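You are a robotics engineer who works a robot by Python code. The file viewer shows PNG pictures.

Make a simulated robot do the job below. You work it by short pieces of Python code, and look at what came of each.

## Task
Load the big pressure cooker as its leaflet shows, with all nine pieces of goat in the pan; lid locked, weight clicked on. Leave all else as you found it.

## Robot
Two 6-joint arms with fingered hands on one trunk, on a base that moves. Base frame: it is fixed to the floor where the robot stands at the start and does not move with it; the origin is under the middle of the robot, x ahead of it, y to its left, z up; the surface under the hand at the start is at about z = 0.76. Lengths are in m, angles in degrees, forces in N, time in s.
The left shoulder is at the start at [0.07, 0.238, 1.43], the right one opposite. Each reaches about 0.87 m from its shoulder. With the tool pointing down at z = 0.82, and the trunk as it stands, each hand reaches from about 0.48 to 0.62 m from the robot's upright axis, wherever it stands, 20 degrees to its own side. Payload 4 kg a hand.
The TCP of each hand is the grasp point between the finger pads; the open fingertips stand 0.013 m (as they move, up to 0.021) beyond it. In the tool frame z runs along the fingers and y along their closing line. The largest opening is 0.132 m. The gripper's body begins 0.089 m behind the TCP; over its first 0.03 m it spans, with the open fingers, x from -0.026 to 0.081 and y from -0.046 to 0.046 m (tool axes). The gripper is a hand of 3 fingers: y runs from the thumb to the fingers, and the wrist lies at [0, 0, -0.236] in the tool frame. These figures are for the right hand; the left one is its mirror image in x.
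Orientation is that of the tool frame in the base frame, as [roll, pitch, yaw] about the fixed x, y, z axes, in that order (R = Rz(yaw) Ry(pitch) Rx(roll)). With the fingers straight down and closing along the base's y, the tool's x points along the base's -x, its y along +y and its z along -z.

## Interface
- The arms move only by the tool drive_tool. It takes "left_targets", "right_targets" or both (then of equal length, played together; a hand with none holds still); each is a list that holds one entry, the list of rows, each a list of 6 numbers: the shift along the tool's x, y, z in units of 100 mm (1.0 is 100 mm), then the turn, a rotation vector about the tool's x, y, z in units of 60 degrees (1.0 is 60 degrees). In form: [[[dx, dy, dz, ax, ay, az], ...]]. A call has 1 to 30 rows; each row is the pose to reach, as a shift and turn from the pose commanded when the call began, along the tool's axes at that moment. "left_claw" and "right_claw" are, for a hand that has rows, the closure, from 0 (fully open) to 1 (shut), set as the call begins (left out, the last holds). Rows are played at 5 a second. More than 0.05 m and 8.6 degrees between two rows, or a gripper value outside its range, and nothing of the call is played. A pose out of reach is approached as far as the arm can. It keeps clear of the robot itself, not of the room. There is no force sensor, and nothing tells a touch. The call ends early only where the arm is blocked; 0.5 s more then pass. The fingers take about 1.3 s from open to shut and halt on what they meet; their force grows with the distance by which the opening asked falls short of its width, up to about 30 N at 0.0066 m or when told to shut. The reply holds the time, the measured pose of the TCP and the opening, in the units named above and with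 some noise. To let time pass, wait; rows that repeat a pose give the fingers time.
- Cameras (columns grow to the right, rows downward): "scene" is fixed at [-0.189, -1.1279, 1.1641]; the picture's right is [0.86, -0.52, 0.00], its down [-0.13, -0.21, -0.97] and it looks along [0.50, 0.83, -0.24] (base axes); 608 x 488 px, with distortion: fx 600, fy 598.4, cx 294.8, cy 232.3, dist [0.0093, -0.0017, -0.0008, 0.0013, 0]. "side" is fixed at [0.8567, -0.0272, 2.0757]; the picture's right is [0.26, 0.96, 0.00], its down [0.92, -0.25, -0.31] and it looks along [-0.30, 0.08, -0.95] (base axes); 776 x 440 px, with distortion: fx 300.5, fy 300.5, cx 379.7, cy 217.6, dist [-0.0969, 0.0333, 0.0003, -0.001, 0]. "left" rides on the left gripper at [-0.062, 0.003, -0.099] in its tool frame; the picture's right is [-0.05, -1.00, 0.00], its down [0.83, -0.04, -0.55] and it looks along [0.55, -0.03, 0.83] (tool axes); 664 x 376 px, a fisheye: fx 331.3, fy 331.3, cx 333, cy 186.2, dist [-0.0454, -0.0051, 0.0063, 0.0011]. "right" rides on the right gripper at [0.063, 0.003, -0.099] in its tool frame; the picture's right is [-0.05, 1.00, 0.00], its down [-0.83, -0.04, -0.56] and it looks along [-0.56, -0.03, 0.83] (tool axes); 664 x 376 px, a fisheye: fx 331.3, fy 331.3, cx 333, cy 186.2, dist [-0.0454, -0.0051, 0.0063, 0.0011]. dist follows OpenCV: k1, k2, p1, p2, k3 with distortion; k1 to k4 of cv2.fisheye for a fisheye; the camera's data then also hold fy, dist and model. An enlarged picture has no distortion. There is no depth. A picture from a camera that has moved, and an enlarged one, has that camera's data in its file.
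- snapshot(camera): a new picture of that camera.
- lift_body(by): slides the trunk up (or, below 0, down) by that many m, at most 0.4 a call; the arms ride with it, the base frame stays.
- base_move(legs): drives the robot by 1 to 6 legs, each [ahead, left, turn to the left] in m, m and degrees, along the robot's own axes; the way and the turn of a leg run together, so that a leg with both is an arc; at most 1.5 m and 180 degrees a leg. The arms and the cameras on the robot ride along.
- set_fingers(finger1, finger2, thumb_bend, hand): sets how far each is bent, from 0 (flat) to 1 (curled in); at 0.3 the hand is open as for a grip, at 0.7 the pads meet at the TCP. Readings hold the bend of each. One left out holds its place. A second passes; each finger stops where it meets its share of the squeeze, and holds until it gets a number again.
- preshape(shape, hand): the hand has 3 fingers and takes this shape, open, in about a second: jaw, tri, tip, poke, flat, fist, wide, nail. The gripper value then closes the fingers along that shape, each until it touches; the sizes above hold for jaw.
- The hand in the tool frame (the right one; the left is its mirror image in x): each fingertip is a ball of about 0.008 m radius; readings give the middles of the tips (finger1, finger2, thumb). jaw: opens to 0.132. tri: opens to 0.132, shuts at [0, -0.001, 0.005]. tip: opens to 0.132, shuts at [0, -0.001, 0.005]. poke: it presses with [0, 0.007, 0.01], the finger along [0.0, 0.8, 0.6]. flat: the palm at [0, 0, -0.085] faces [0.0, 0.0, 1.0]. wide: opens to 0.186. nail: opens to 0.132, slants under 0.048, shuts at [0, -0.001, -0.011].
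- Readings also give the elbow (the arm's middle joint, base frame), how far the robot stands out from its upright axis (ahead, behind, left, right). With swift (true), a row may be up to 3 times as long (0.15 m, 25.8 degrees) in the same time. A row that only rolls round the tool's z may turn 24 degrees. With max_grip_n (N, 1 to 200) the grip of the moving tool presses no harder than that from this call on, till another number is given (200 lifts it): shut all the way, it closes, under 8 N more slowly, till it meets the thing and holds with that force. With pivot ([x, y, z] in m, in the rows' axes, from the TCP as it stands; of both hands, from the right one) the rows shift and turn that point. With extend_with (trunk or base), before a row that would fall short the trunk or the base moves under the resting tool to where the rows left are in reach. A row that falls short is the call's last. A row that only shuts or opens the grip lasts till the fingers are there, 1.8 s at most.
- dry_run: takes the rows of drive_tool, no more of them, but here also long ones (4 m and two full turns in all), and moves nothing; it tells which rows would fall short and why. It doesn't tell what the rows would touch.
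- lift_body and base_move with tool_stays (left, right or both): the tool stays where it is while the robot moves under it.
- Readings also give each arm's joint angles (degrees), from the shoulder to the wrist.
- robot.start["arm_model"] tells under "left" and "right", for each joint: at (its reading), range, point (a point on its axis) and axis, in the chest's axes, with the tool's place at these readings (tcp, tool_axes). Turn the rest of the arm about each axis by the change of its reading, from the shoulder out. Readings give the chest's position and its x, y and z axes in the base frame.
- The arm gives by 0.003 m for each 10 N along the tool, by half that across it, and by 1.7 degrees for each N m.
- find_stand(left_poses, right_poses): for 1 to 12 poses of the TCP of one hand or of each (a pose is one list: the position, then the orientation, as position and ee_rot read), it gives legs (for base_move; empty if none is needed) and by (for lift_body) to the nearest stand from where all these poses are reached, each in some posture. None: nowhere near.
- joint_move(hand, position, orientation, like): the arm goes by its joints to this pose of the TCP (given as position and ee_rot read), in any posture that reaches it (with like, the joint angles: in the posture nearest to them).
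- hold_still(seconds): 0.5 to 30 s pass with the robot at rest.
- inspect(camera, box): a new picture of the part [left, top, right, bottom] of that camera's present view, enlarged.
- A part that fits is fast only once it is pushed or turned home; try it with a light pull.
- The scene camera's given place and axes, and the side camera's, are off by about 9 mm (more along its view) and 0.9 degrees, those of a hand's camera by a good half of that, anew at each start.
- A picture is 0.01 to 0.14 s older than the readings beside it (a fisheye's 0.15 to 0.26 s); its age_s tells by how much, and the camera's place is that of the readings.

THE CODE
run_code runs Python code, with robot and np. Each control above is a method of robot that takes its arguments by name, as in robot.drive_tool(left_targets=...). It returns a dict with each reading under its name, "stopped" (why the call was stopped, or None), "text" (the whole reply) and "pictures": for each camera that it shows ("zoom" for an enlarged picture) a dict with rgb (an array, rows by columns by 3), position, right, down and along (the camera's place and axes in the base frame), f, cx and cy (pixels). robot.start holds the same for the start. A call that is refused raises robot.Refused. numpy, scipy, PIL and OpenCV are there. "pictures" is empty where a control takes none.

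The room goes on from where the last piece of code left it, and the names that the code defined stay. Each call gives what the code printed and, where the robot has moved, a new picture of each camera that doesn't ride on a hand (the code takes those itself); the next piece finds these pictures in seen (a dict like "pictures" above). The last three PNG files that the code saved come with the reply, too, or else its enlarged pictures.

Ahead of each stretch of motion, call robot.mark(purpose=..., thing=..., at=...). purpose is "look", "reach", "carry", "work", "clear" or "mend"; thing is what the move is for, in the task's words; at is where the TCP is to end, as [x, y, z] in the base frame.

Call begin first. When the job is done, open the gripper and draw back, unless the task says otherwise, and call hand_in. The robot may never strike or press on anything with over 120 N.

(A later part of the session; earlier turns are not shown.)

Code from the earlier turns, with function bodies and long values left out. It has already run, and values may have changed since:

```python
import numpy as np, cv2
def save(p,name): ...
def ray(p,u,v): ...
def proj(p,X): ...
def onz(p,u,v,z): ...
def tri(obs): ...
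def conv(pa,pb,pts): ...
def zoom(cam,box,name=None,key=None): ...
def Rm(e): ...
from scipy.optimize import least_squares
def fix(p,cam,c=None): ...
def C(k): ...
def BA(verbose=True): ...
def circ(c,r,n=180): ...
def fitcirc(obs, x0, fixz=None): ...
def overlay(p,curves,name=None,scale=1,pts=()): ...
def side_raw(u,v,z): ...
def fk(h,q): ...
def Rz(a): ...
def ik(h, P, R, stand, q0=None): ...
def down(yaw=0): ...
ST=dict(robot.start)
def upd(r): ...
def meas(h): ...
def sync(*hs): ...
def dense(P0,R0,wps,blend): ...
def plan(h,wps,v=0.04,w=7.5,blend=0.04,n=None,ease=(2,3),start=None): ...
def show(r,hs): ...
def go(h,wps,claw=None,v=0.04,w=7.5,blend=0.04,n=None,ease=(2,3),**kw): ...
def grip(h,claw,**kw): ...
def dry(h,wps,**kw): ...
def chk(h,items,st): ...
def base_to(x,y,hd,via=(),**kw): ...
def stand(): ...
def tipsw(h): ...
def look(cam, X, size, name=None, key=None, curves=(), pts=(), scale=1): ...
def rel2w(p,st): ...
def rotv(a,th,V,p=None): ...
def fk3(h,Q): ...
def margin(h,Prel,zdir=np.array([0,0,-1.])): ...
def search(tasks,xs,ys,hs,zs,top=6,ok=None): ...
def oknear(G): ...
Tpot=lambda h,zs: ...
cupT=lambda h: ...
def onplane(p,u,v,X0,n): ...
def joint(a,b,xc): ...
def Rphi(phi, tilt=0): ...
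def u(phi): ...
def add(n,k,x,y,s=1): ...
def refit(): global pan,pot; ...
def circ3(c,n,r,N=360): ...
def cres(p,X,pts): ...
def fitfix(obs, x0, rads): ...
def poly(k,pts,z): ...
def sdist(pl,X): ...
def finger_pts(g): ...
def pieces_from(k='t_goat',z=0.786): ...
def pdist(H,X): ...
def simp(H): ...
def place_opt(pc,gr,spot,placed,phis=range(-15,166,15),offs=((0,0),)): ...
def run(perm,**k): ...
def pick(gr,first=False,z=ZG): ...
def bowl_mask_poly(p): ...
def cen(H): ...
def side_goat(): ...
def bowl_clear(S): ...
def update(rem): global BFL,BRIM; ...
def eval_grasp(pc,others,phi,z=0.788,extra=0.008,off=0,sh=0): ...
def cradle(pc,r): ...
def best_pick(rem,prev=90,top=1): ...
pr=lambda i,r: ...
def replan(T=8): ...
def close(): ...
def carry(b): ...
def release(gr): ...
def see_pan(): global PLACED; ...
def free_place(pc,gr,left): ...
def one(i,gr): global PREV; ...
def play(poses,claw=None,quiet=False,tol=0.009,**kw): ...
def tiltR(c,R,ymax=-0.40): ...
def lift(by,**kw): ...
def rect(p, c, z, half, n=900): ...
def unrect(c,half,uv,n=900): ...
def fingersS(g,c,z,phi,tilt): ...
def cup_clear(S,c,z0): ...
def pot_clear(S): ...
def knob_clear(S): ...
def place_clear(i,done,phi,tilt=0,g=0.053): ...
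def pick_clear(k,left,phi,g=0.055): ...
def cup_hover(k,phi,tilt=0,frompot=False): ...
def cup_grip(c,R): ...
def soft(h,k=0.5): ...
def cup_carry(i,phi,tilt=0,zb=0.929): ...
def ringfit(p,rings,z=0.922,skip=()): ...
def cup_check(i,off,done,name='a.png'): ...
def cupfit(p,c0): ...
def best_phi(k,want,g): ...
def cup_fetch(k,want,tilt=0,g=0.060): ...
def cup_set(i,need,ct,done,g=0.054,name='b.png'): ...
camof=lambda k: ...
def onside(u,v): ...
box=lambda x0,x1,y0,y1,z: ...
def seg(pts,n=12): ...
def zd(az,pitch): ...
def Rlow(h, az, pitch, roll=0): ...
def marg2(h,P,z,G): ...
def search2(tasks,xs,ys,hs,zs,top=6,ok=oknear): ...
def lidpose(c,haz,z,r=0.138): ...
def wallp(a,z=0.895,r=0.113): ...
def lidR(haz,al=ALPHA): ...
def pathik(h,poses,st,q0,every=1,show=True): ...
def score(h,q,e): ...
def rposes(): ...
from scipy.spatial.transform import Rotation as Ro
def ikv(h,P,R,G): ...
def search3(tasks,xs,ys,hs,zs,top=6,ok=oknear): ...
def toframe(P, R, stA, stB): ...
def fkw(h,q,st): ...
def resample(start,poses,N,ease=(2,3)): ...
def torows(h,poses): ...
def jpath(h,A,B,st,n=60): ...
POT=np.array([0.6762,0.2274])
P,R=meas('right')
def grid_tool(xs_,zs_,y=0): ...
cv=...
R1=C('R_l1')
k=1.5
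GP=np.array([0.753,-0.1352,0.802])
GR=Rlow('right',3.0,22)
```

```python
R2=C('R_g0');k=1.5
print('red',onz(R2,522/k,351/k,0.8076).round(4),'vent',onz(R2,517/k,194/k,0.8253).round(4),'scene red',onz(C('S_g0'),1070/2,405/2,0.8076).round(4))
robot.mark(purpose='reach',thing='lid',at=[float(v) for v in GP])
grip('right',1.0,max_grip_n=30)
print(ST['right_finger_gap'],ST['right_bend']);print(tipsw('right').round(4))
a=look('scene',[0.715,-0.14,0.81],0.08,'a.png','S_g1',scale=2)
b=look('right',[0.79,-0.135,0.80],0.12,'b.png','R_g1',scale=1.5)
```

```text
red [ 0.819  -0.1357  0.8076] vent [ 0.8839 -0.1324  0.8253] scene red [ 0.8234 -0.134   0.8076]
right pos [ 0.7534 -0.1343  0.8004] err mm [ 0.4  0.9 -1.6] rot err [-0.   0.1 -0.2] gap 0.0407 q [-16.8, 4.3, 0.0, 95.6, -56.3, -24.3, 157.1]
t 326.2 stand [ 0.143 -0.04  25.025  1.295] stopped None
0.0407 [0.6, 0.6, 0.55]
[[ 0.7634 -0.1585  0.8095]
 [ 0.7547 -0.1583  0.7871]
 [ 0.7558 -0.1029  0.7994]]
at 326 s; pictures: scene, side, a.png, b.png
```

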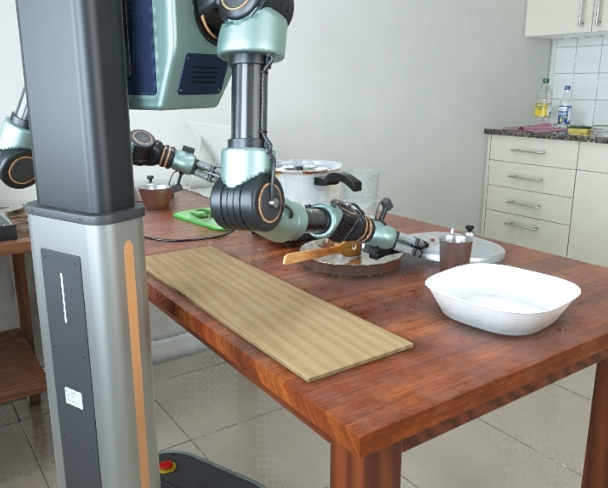

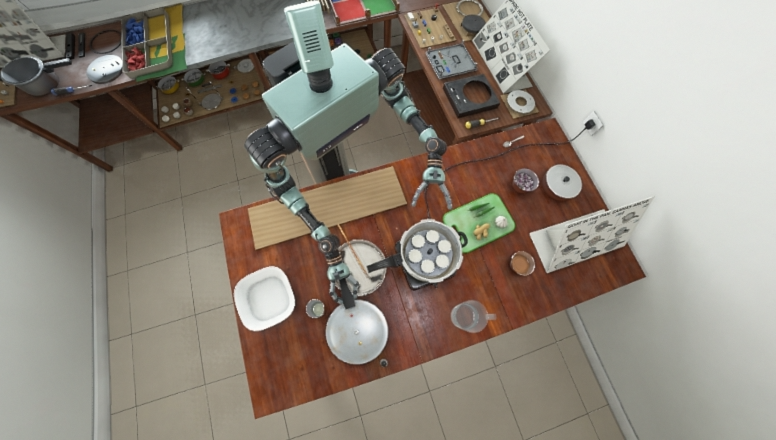

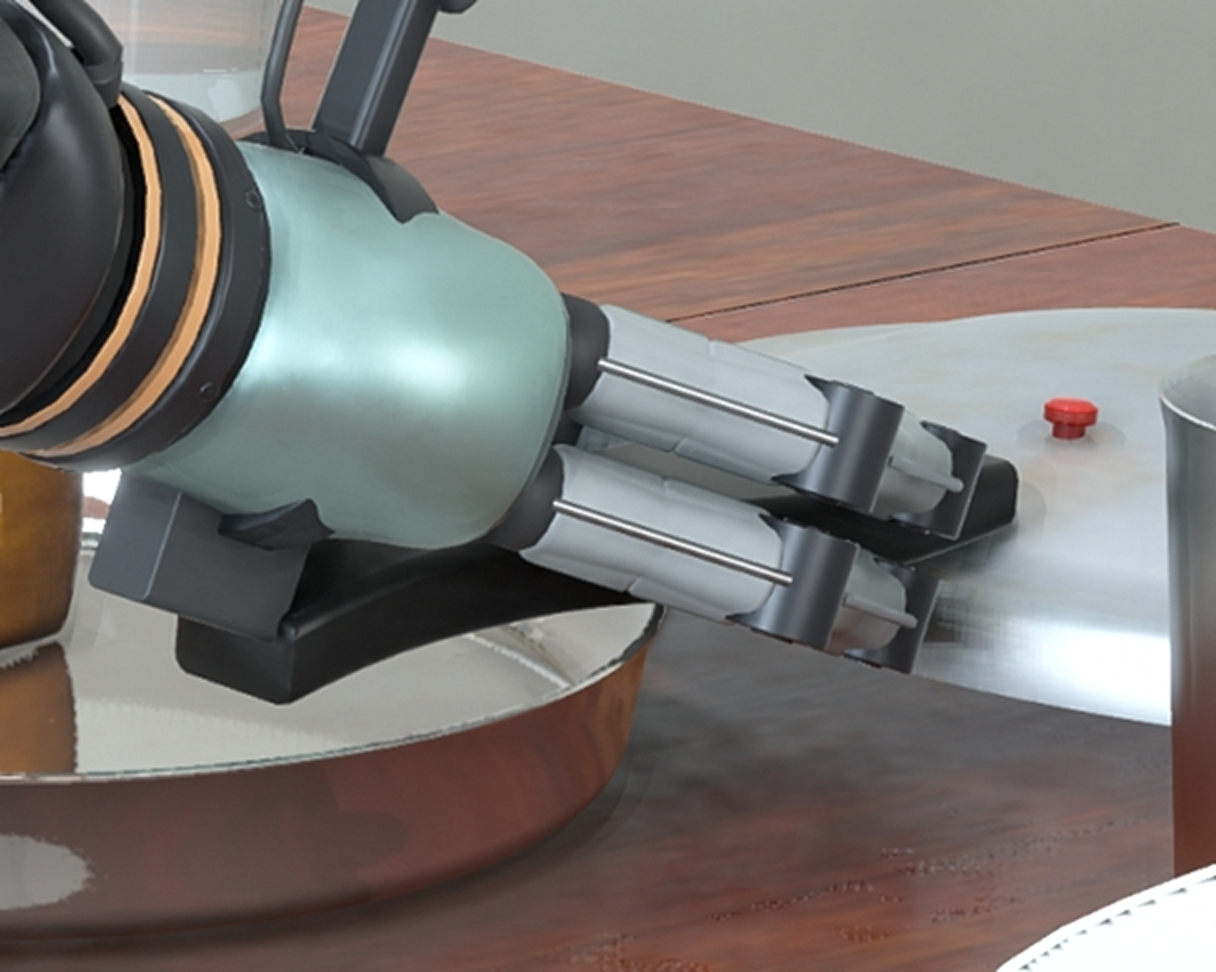

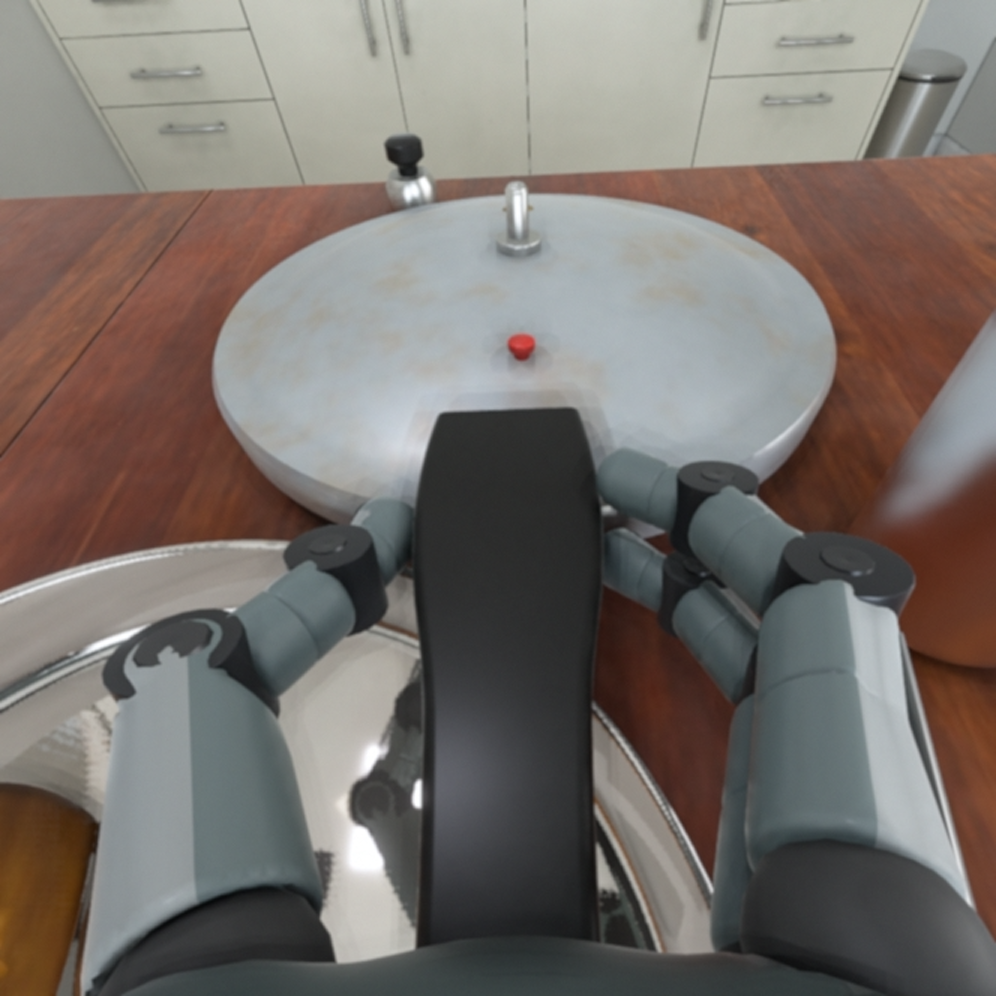

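```python
Pg,Rg=meas('right')
robot.mark(purpose='carry',thing='lid',at=[float(GP[0]),float(GP[1]),0.835])
go('right',[(GP+[0,0,0.033],GR)],v=0.007,ease=(1,2))
print(ST['right_finger_gap'],ST['right_bend']);print(tipsw('right').round(4))
a=look('scene',[0.82,-0.135,0.82],0.16,'a.png','S_g2',scale=2)
b=look('right',[0.79,-0.135,0.833],0.12,'b.png','R_g2',scale=1.5)
```

```text
right pos [ 0.7526 -0.135   0.8348] err mm [-0.4  0.2 -0.2] rot err [-0.2  0.4 -0.1] gap 0.0396 q [-18.3, 4.8, 0.0, 103.3, -46.0, -28.5, 146.1]
t 328.9 stand [ 0.146 -0.039 25.025  1.297] stopped None
0.0396 [0.61, 0.61, 0.56]
[[ 0.7632 -0.1567  0.8438]
 [ 0.7539 -0.159   0.8215]
 [ 0.7536 -0.1025  0.8338]]
at 329 s; pictures: scene, side, a.png, b.png
```

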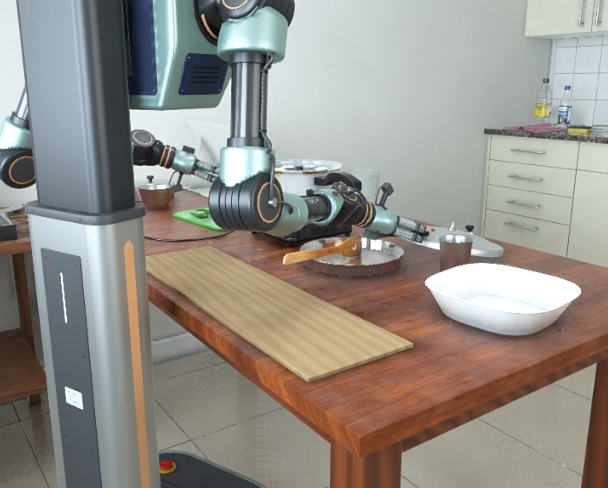

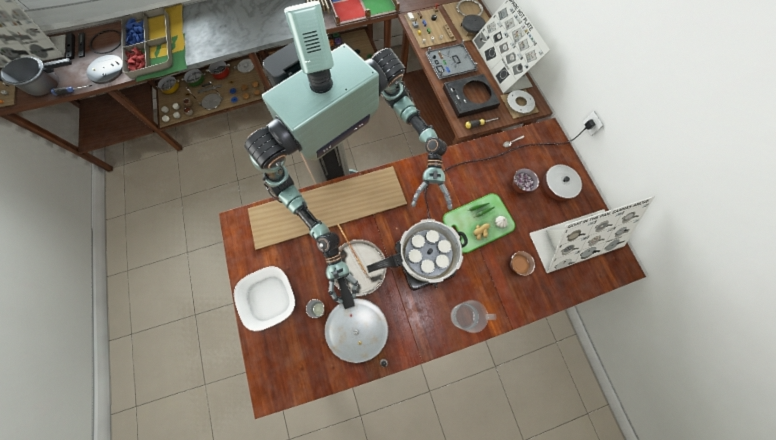

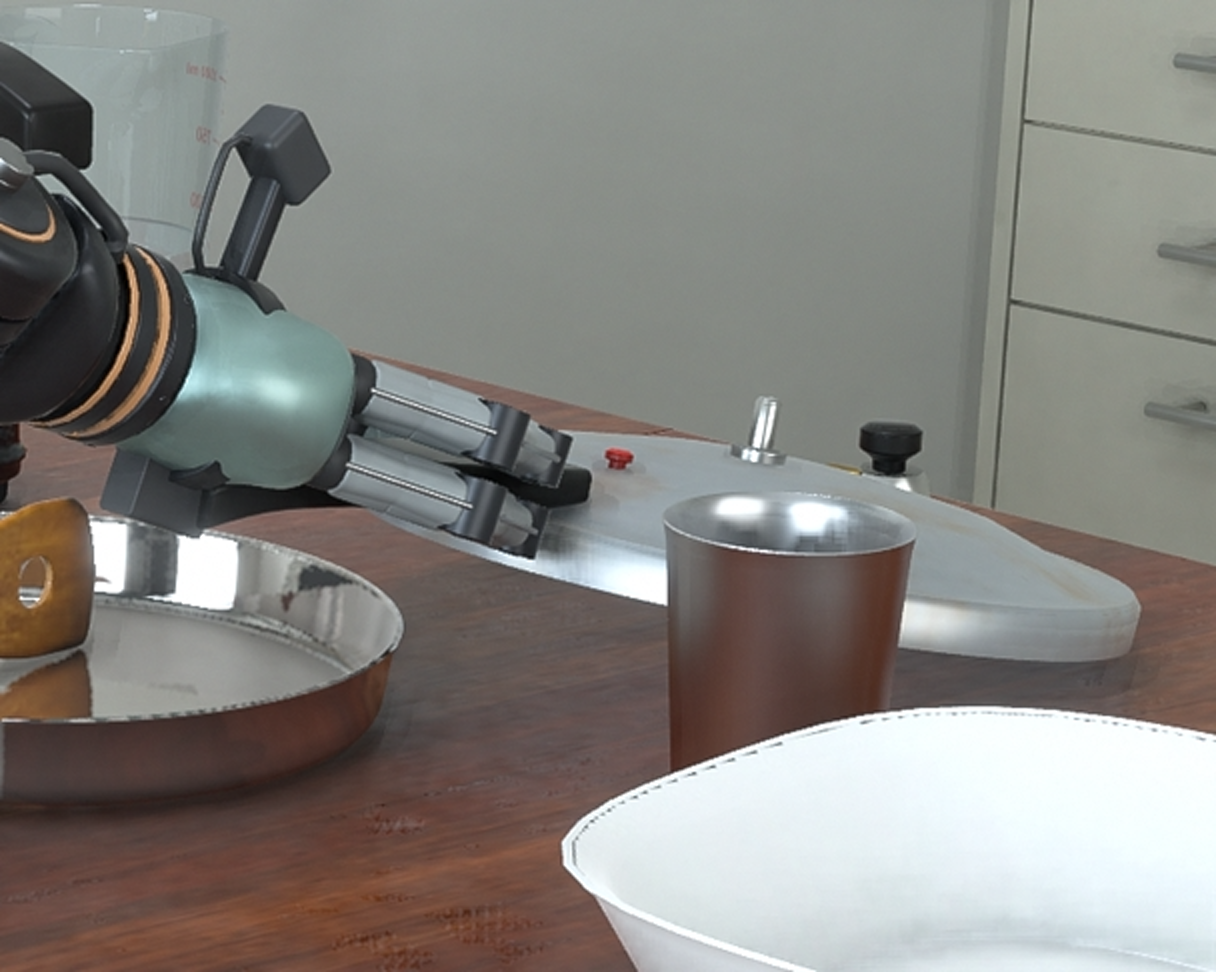

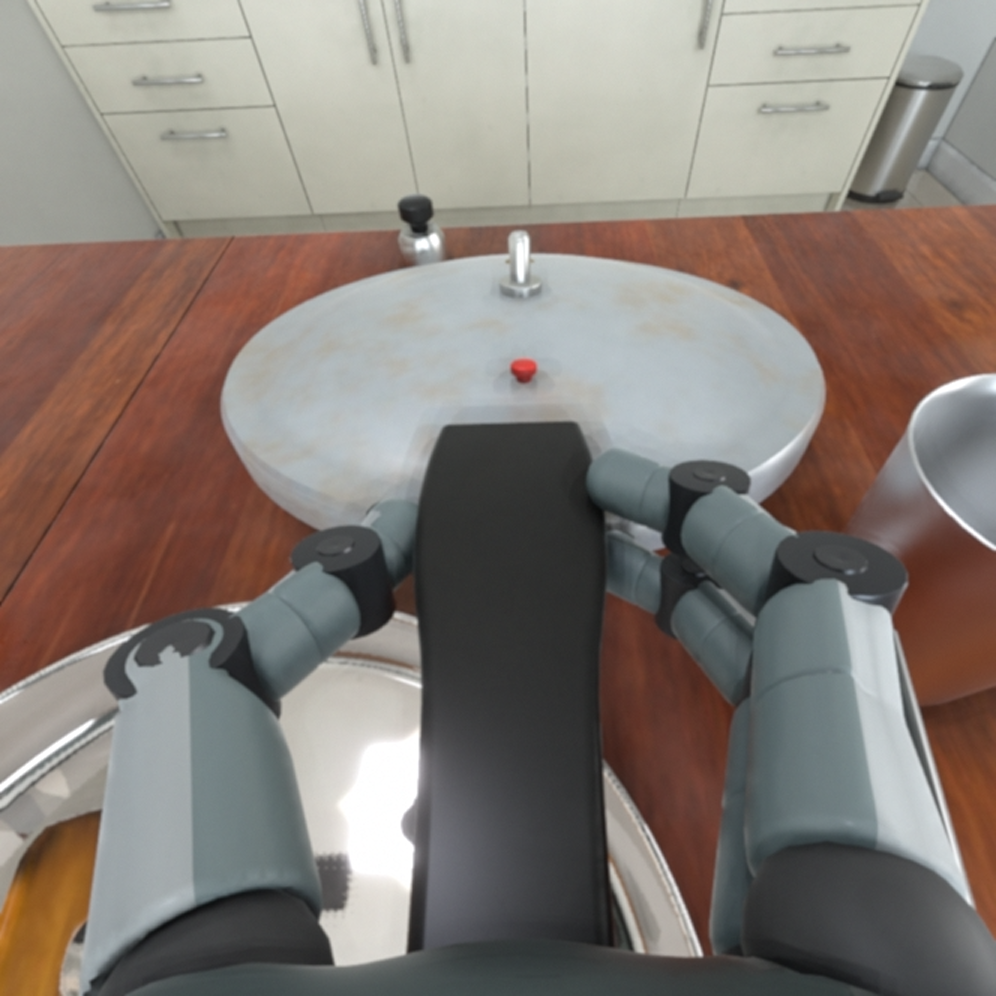

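```python
LM={'vent':[0,0,0.0645],'red':[-0.0683,0,0.0468],'brass':[0.044,0,0.042],'base':[0,0,0.0425],'rootL':[-0.098,0.0235,0.0455],'rootR':[-0.098,-0.0155,0.0455]}
def lidfit(obs,x0,edges=()):
    def res(x):
        R=Ro.from_euler('xyz',x[3:],degrees=True).as_matrix();out=[]
        for p,n,u_,v_ in obs:
            X=x[:3]+R@LM[n];d=ray(p,u_,v_);out+=list(np.cross(X-p['position'],d)*1000)
        for p,z,r,pts in edges:
            Q=x[:3]+circ([0,0,z],r,720)@R.T
            for u_,v_ in pts:
                d=ray(p,u_,v_);W=Q-p['position'];dist=np.linalg.norm(np.cross(W,d),axis=1);i=dist.argmin()
                nn=np.cross(Q[(i+1)%720]-Q[i-1],d);nn/=np.linalg.norm(nn);out.append(W[i]@nn*1000)
        return np.array(out)
    s=least_squares(res,x0,x_scale=[.01,.01,.01,1,1,1],diff_step=None)
    return s.x,np.sqrt(np.mean(s.fun**2))
def lidcurves(x):
    R=Ro.from_euler('xyz',x[3:],degrees=True).as_matrix()
    return [x[:3]+circ([0,0,0],0.1264,90)@R.T,x[:3]+circ([0,0,0.018],0.1264,90)@R.T,x[:3]+np.array(list(LM.values()))@R.T]
S=C('S_g2');R2=C('R_g2');T=look('side',[0.88,-0.132,0.81],0.15,'c.png','T_g2',scale=1.5)
x,e=lidfit([(S,'vent',767/2,400/2),(S,'red',619/2,452/2),(R2,'vent',519/1.5,234/1.5),(R2,'red',524/1.5,365/1.5)],[0.89,-0.132,0.78,0,7,3],[(S,0,0.1264,[(950/2,655/2),(1080/2,661/2),(620/2,594/2),(480/2,558/2)])])
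print(x.round(4),e)
R=Ro.from_euler('xyz',x[3:],degrees=True).as_matrix();print('far edge',x[:3]+R@[0.1264,0,0])
P,Rh=meas('right')
prof=np.array([[0.6392,0.803],[0.6589,0.8086],[0.6771,0.8116],[0.6956,0.812],[0.7134,0.8118],[0.7489,0.8097]])
for px,pz in prof: print((Rh.T@(x[:3]+R@[px-0.891,0.004,pz-0.761]-P)).round(4))
overlay(S,lidcurves(x),'a.png',2)
```

```text
[ 0.8766 -0.1367  0.7765 -3.3374 13.2351  2.6593] 1.8605583600720517
far edge [ 0.9995 -0.131   0.7476]
[-0.0057  0.0006 -0.1186]
[ 0.003   0.0004 -0.1001]
[ 0.0089  0.0003 -0.0826]
[ 0.0122  0.0004 -0.0644]
[ 0.0148  0.0004 -0.0468]
[ 0.0184  0.0007 -0.0114]
at 329 s; pictures: c.png, a.png
```

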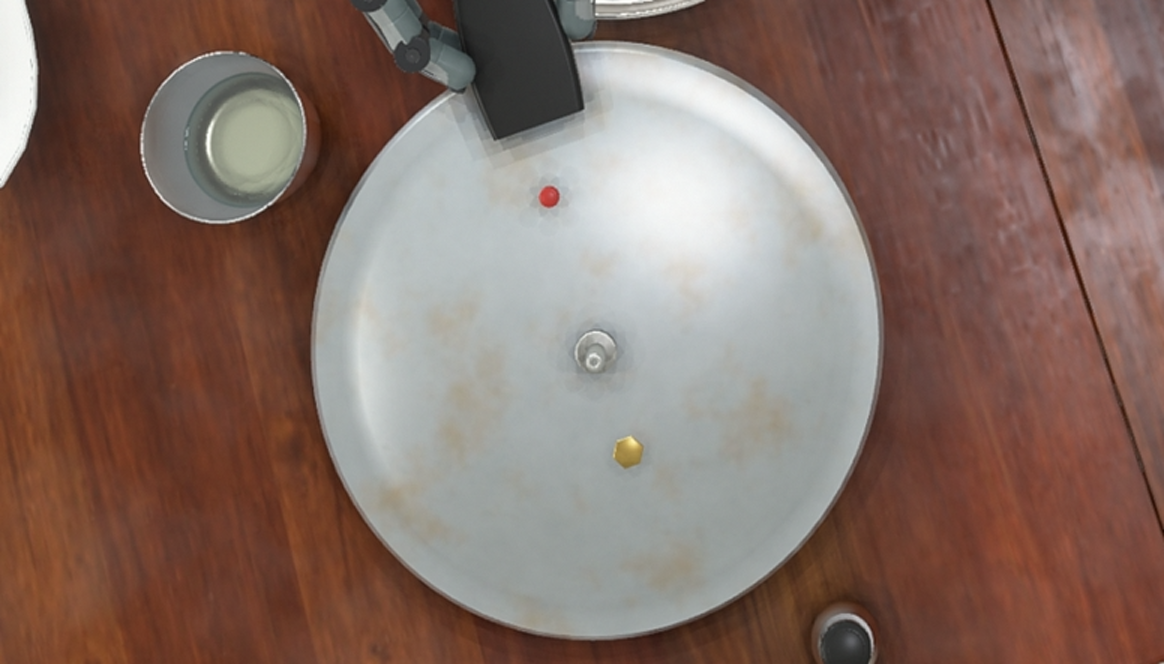

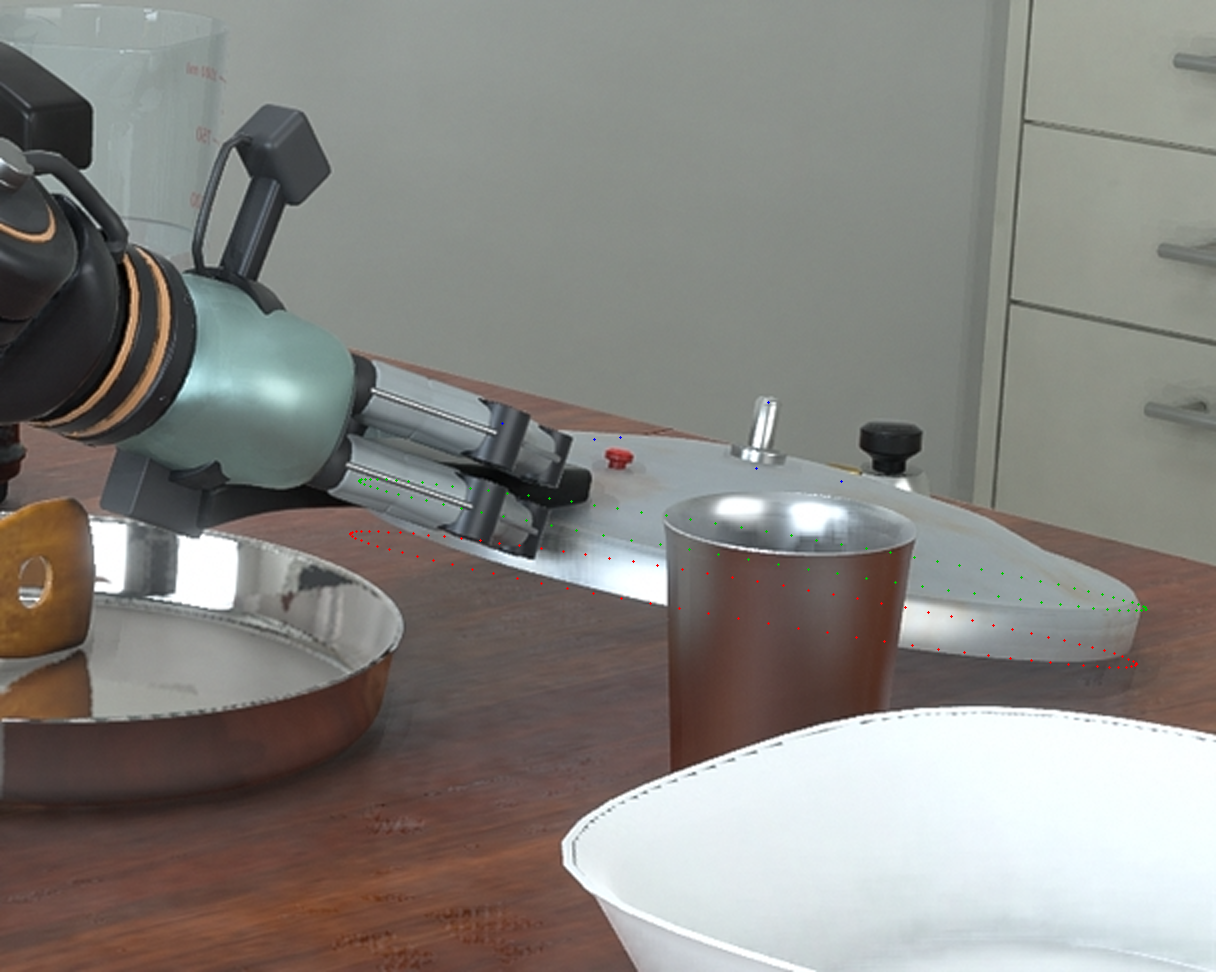

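```python
k=1.5
x,e=lidfit([(S,'vent',767/2,400/2),(S,'red',619/2,452/2),(S,'rootR',589/2,470/2),(T,'vent',595/k,360/k),(T,'red',549/k,197/k),(T,'brass',628/k,452/k),(T,'rootR',495/k,139/k)],[0.89,-0.132,0.78,0,7,3],[(S,0,0.1264,[(950/2,655/2),(1080/2,661/2),(620/2,594/2),(480/2,558/2)])])
print(x.round(4),e)
R=Ro.from_euler('xyz',x[3:],degrees=True).as_matrix();print('far edge',x[:3]+R@[0.1264,0,0])
for px,pz in prof: print((Rh.T@(x[:3]+R@[px-0.891,0.004,pz-0.761]-P)).round(4))
overlay(S,lidcurves(x),'a.png',2)
b=look('left',[0.80,-0.135,0.82],0.2,'b.png','L_g2',curves=lidcurves(x),scale=1.5)
c=look('scene',[0.66,-0.14,0.83],0.05,'c.png','S_g3',scale=1.5)
```

```text
[ 0.8807 -0.136   0.7732 -5.077  11.3213  2.4583] 1.689086032982327
far edge [ 1.0045 -0.1307  0.7484]
[-0.0159 -0.0021 -0.1133]
[-0.0066 -0.0024 -0.095 ]
[-0.0002 -0.0025 -0.0778]
[ 0.0038 -0.0024 -0.0597]
[ 0.007  -0.0022 -0.0422]
[ 0.0117 -0.0018 -0.0069]
at 329 s; pictures: a.png, b.png, c.png
```

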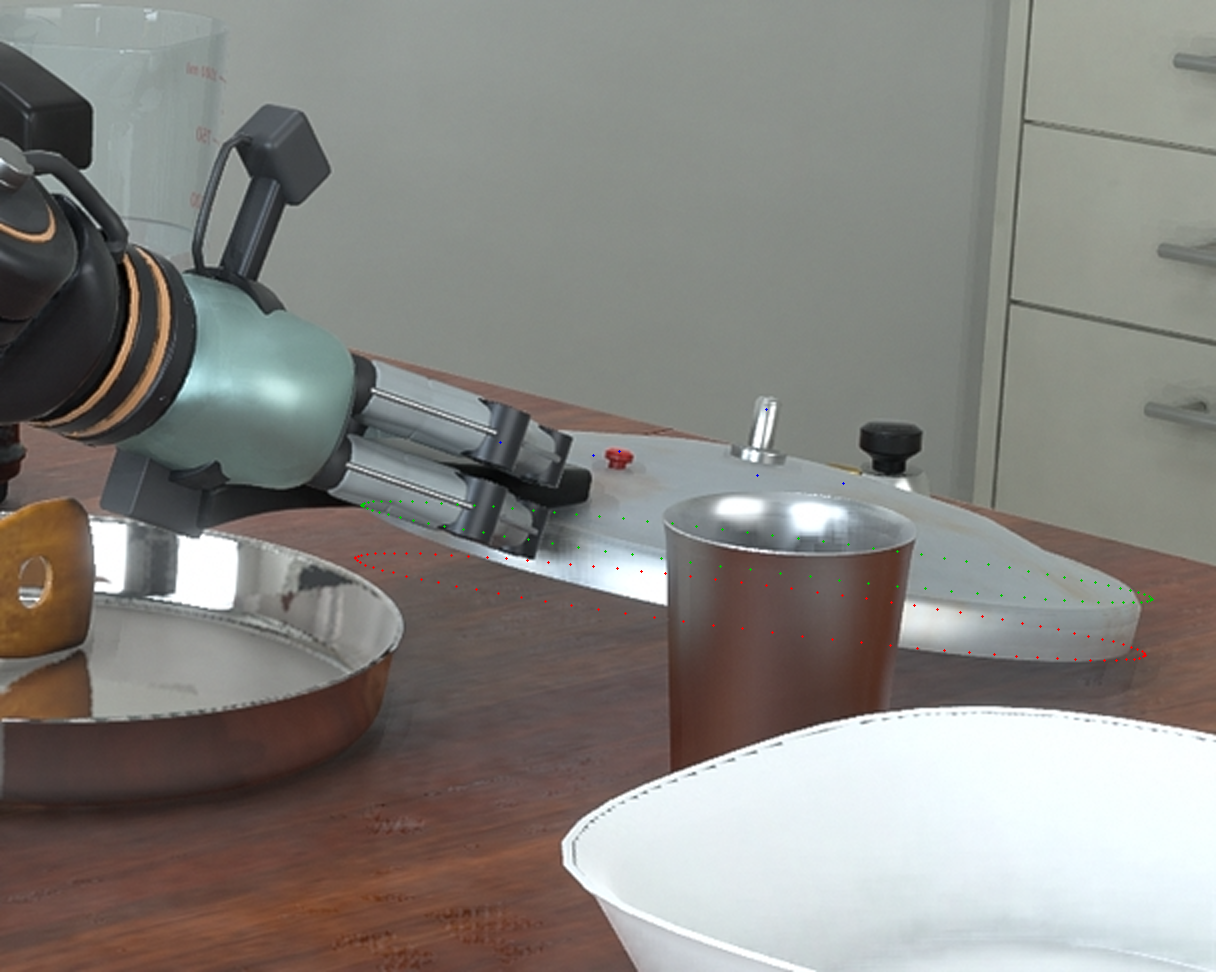

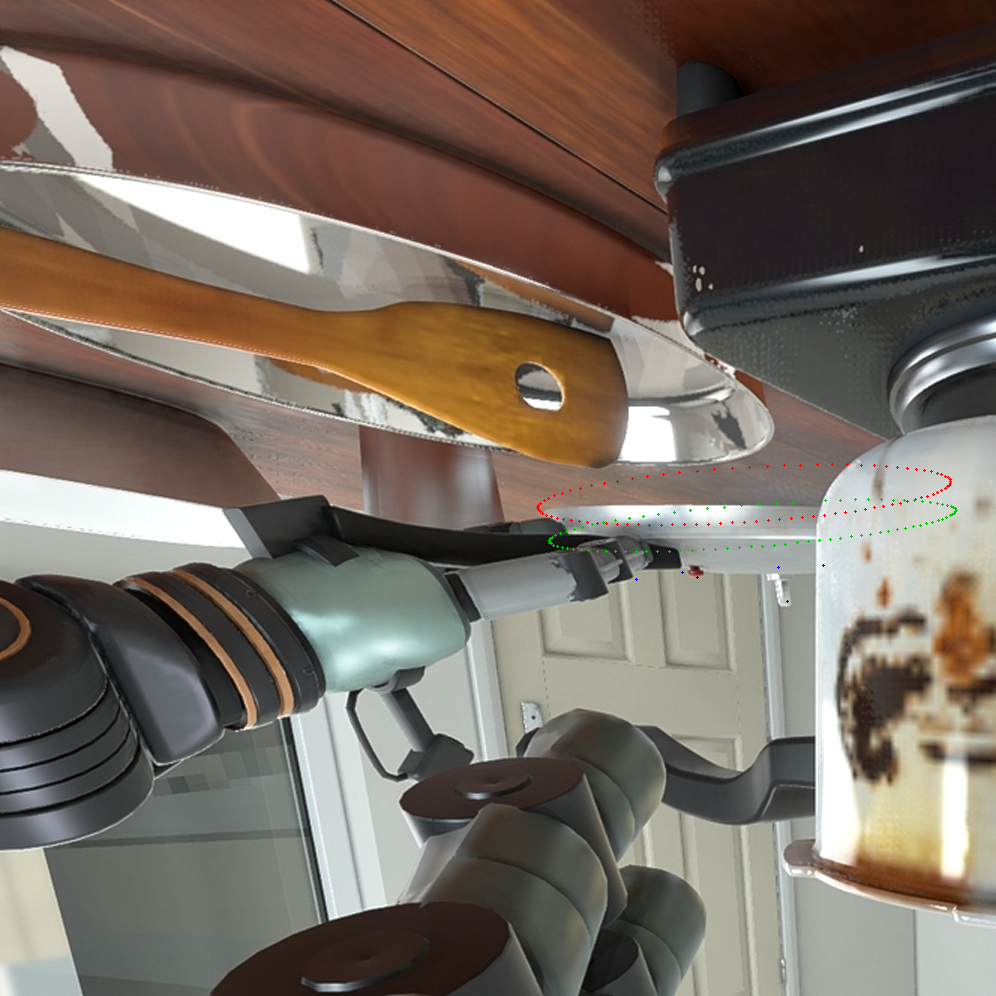

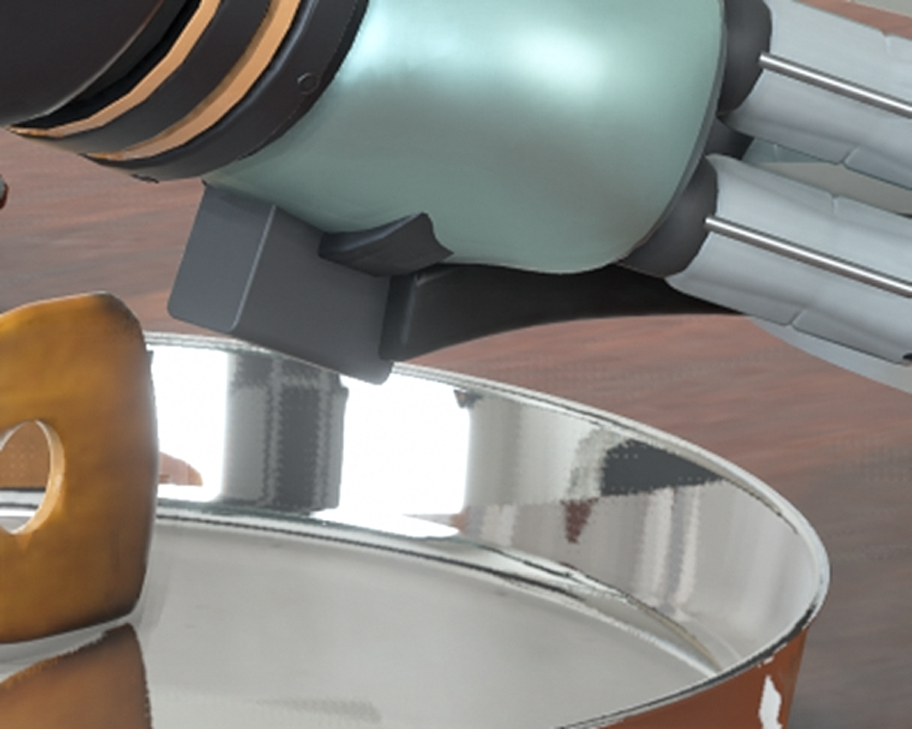

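```python
v=tri([(S,767/2,400/2),(T,595/k,360/k)]);r_=tri([(S,619/2,452/2),(T,549/k,197/k)]);rt=tri([(S,589/2,470/2),(T,495/k,139/k)])
print(v,r_,rt,sep='\n')
S3=C('S_g3')
for uv in [(410,278),(400,360)]:
    X=onplane(S3,uv[0]/1.5,uv[1]/1.5,np.array([0,-0.1530,0]),np.array([0,1.,0]));print(X.round(4),(Rh.T@(X-P)).round(4))
x0=np.array([0.891,-0.132,0.761,0,0,3.])
overlay(C('S_lid'),lidcurves(x0),'a.png',2)
overlay(S,lidcurves(np.array([0.885,-0.132,0.777,0,7.2,3.])),'b.png',2)
```

```text
(array([ 0.8925, -0.1307,  0.8392]), [0.0001275441238559433, 0.00012754412385594465])
(array([ 0.8227, -0.1345,  0.8318]), [7.4013778102026e-05, 7.401377810207104e-05])
(array([ 0.7929, -0.1515,  0.8335]), [0.00010312525685103987, 0.00010312525685090952])
[ 0.6384 -0.153   0.8487] [-0.031   0.0122 -0.1116]
[ 0.6371 -0.153   0.8374] [-0.0419  0.0121 -0.1085]
at 329 s; pictures: a.png, b.png
```

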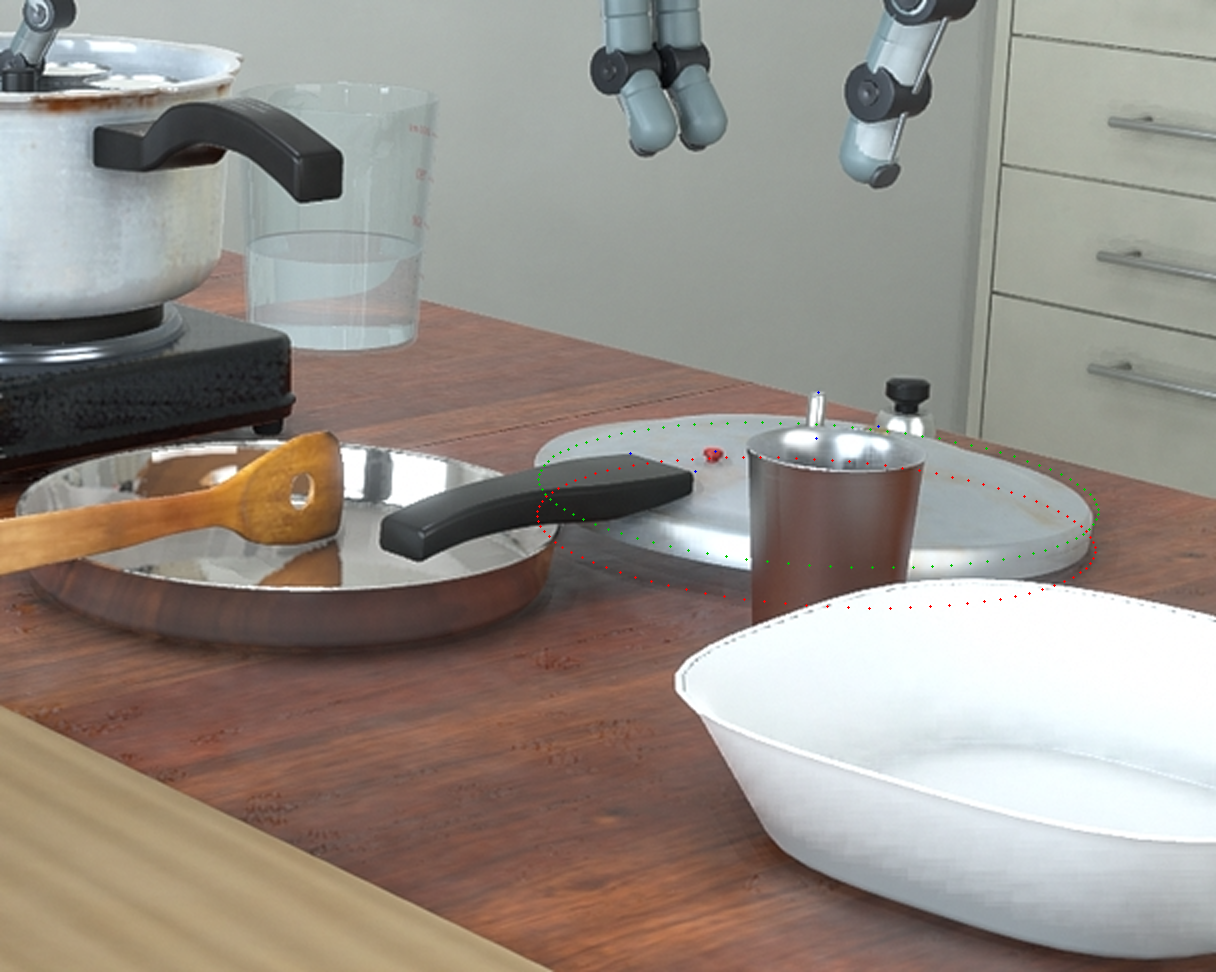

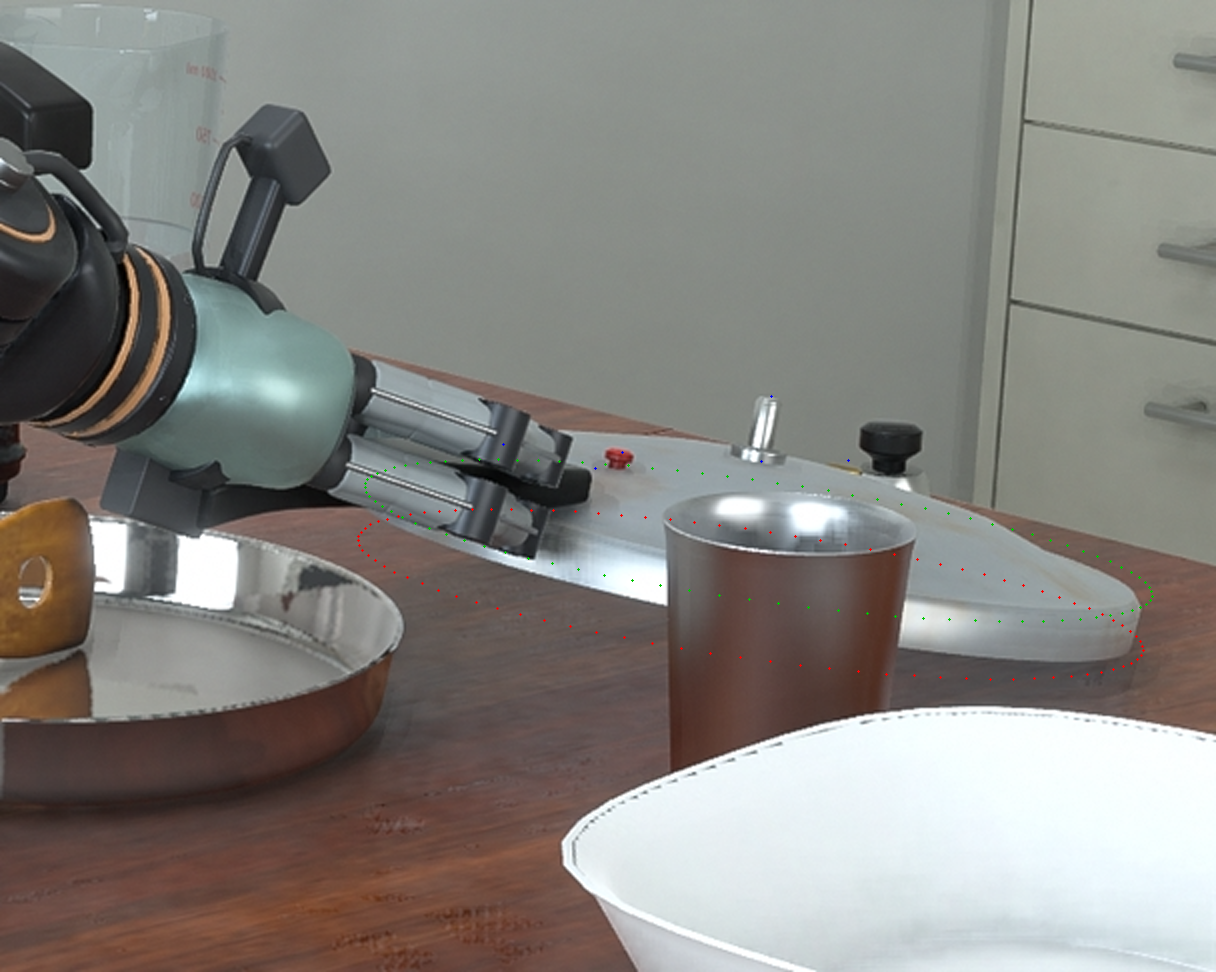

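```python
st=np.array(stand())
for al in (14,11):
    print('alpha',al)
    for P_,R_ in [(GP+[0,0,0.05],Rlow('right',3,al)),(GP+[0,0,0.07],Rlow('right',3,al)),(lidpose(POT,301.2,1.02),lidR(301.2,al)),(lidpose(POT,301.2,0.975),lidR(301.2,al)),(lidpose(POT,270,0.975),lidR(270,al))]:
        q,s=ikv('right',P_,R_,st[None]);print(P_.round(3),q.round(0),s.round(0))
```

```text
alpha 14
[ 0.753 -0.135  0.852] [[-19.   4.  -0. 101. -70. -23. 169.]] [3.]
[ 0.753 -0.135  0.872] [[-20.   4.  -0. 105. -63. -24. 161.]] [11.]
[0.748 0.109 1.02 ] [[  48.   11.    0.   41.   83. -104.   -4.]] [10.]
[0.748 0.109 0.975] [[  53.   10.    0.   24.   79. -102.  -17.]] [2.]
[0.676 0.089 0.975] [[  5.  15.   0.  98.  84. -68.  20.]] [24.]
alpha 11
[ 0.753 -0.135  0.852] [[ -19.    4.   -0.   98.  -84.  -22. -179.]] [-7.]
[ 0.753 -0.135  0.872] [[-20.   4.  -0. 103. -75. -23. 173.]] [-1.]
[0.748 0.109 1.02 ] [[  49.   11.    0.   37.   85. -104.   -6.]] [8.]
[0.748 0.109 0.975] [[  59.   10.    0.   15.   80. -103.  -18.]] [-99.]
[0.676 0.089 0.975] [[  4.  15.   0.  96.  88. -67.  17.]] [24.]
at 329 s; pictures: none, as the robot has not moved
```

```python
def lidtri(Ps,name=None):
    S=look('scene',Ps,0.10,'a.png','S_l',scale=2);T=look('side',Ps,0.10,None,'T_l');return S,T
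def redblob(p,X,rad=40):
    uv=proj(p,np.array([X]))[0];im=p['rgb'].astype(float);m=(im[...,0]>130)&(im[...,0]>2.2*im[...,1])&(im[...,0]>2.2*im[...,2])&(im[...,1]<1.35*im[...,2]+8)
    vv,uu=np.nonzero(m);k_=np.hypot(uu-uv[0],vv-uv[1])<rad
    return uu[k_].mean(),vv[k_].mean(),k_.sum()
robot.mark(purpose='carry',thing='lid',at=[float(GP[0]),float(GP[1]),0.85])
go('right',[(GP+[0,0,0.048],Rlow('right',3,18))],v=0.005,w=1.2,ease=(1,2))
print(ST['right_finger_gap'],ST['right_bend'])
a=look('scene',[0.82,-0.135,0.83],0.16,'a.png','S_g2',scale=2)
b=look('right',[0.79,-0.135,0.848],0.12,'b.png','R_g2',scale=1.5)
T=look('side',[0.88,-0.132,0.82],0.15,'c.png','T_g2',scale=1.5)
```

```text
right pos [ 0.7532 -0.1361  0.8495] err mm [ 0.2 -0.9 -0.5] rot err [-0.1  0.3  0.2] gap 0.0392 q [-19.5, 4.8, 0.0, 103.9, -54.4, -25.8, 153.8]
t 330.2 stand [ 0.146 -0.039 25.025  1.297] stopped None
0.0392 [0.62, 0.6, 0.56]
at 330 s; pictures: scene, side, a.png, b.png, c.png
```

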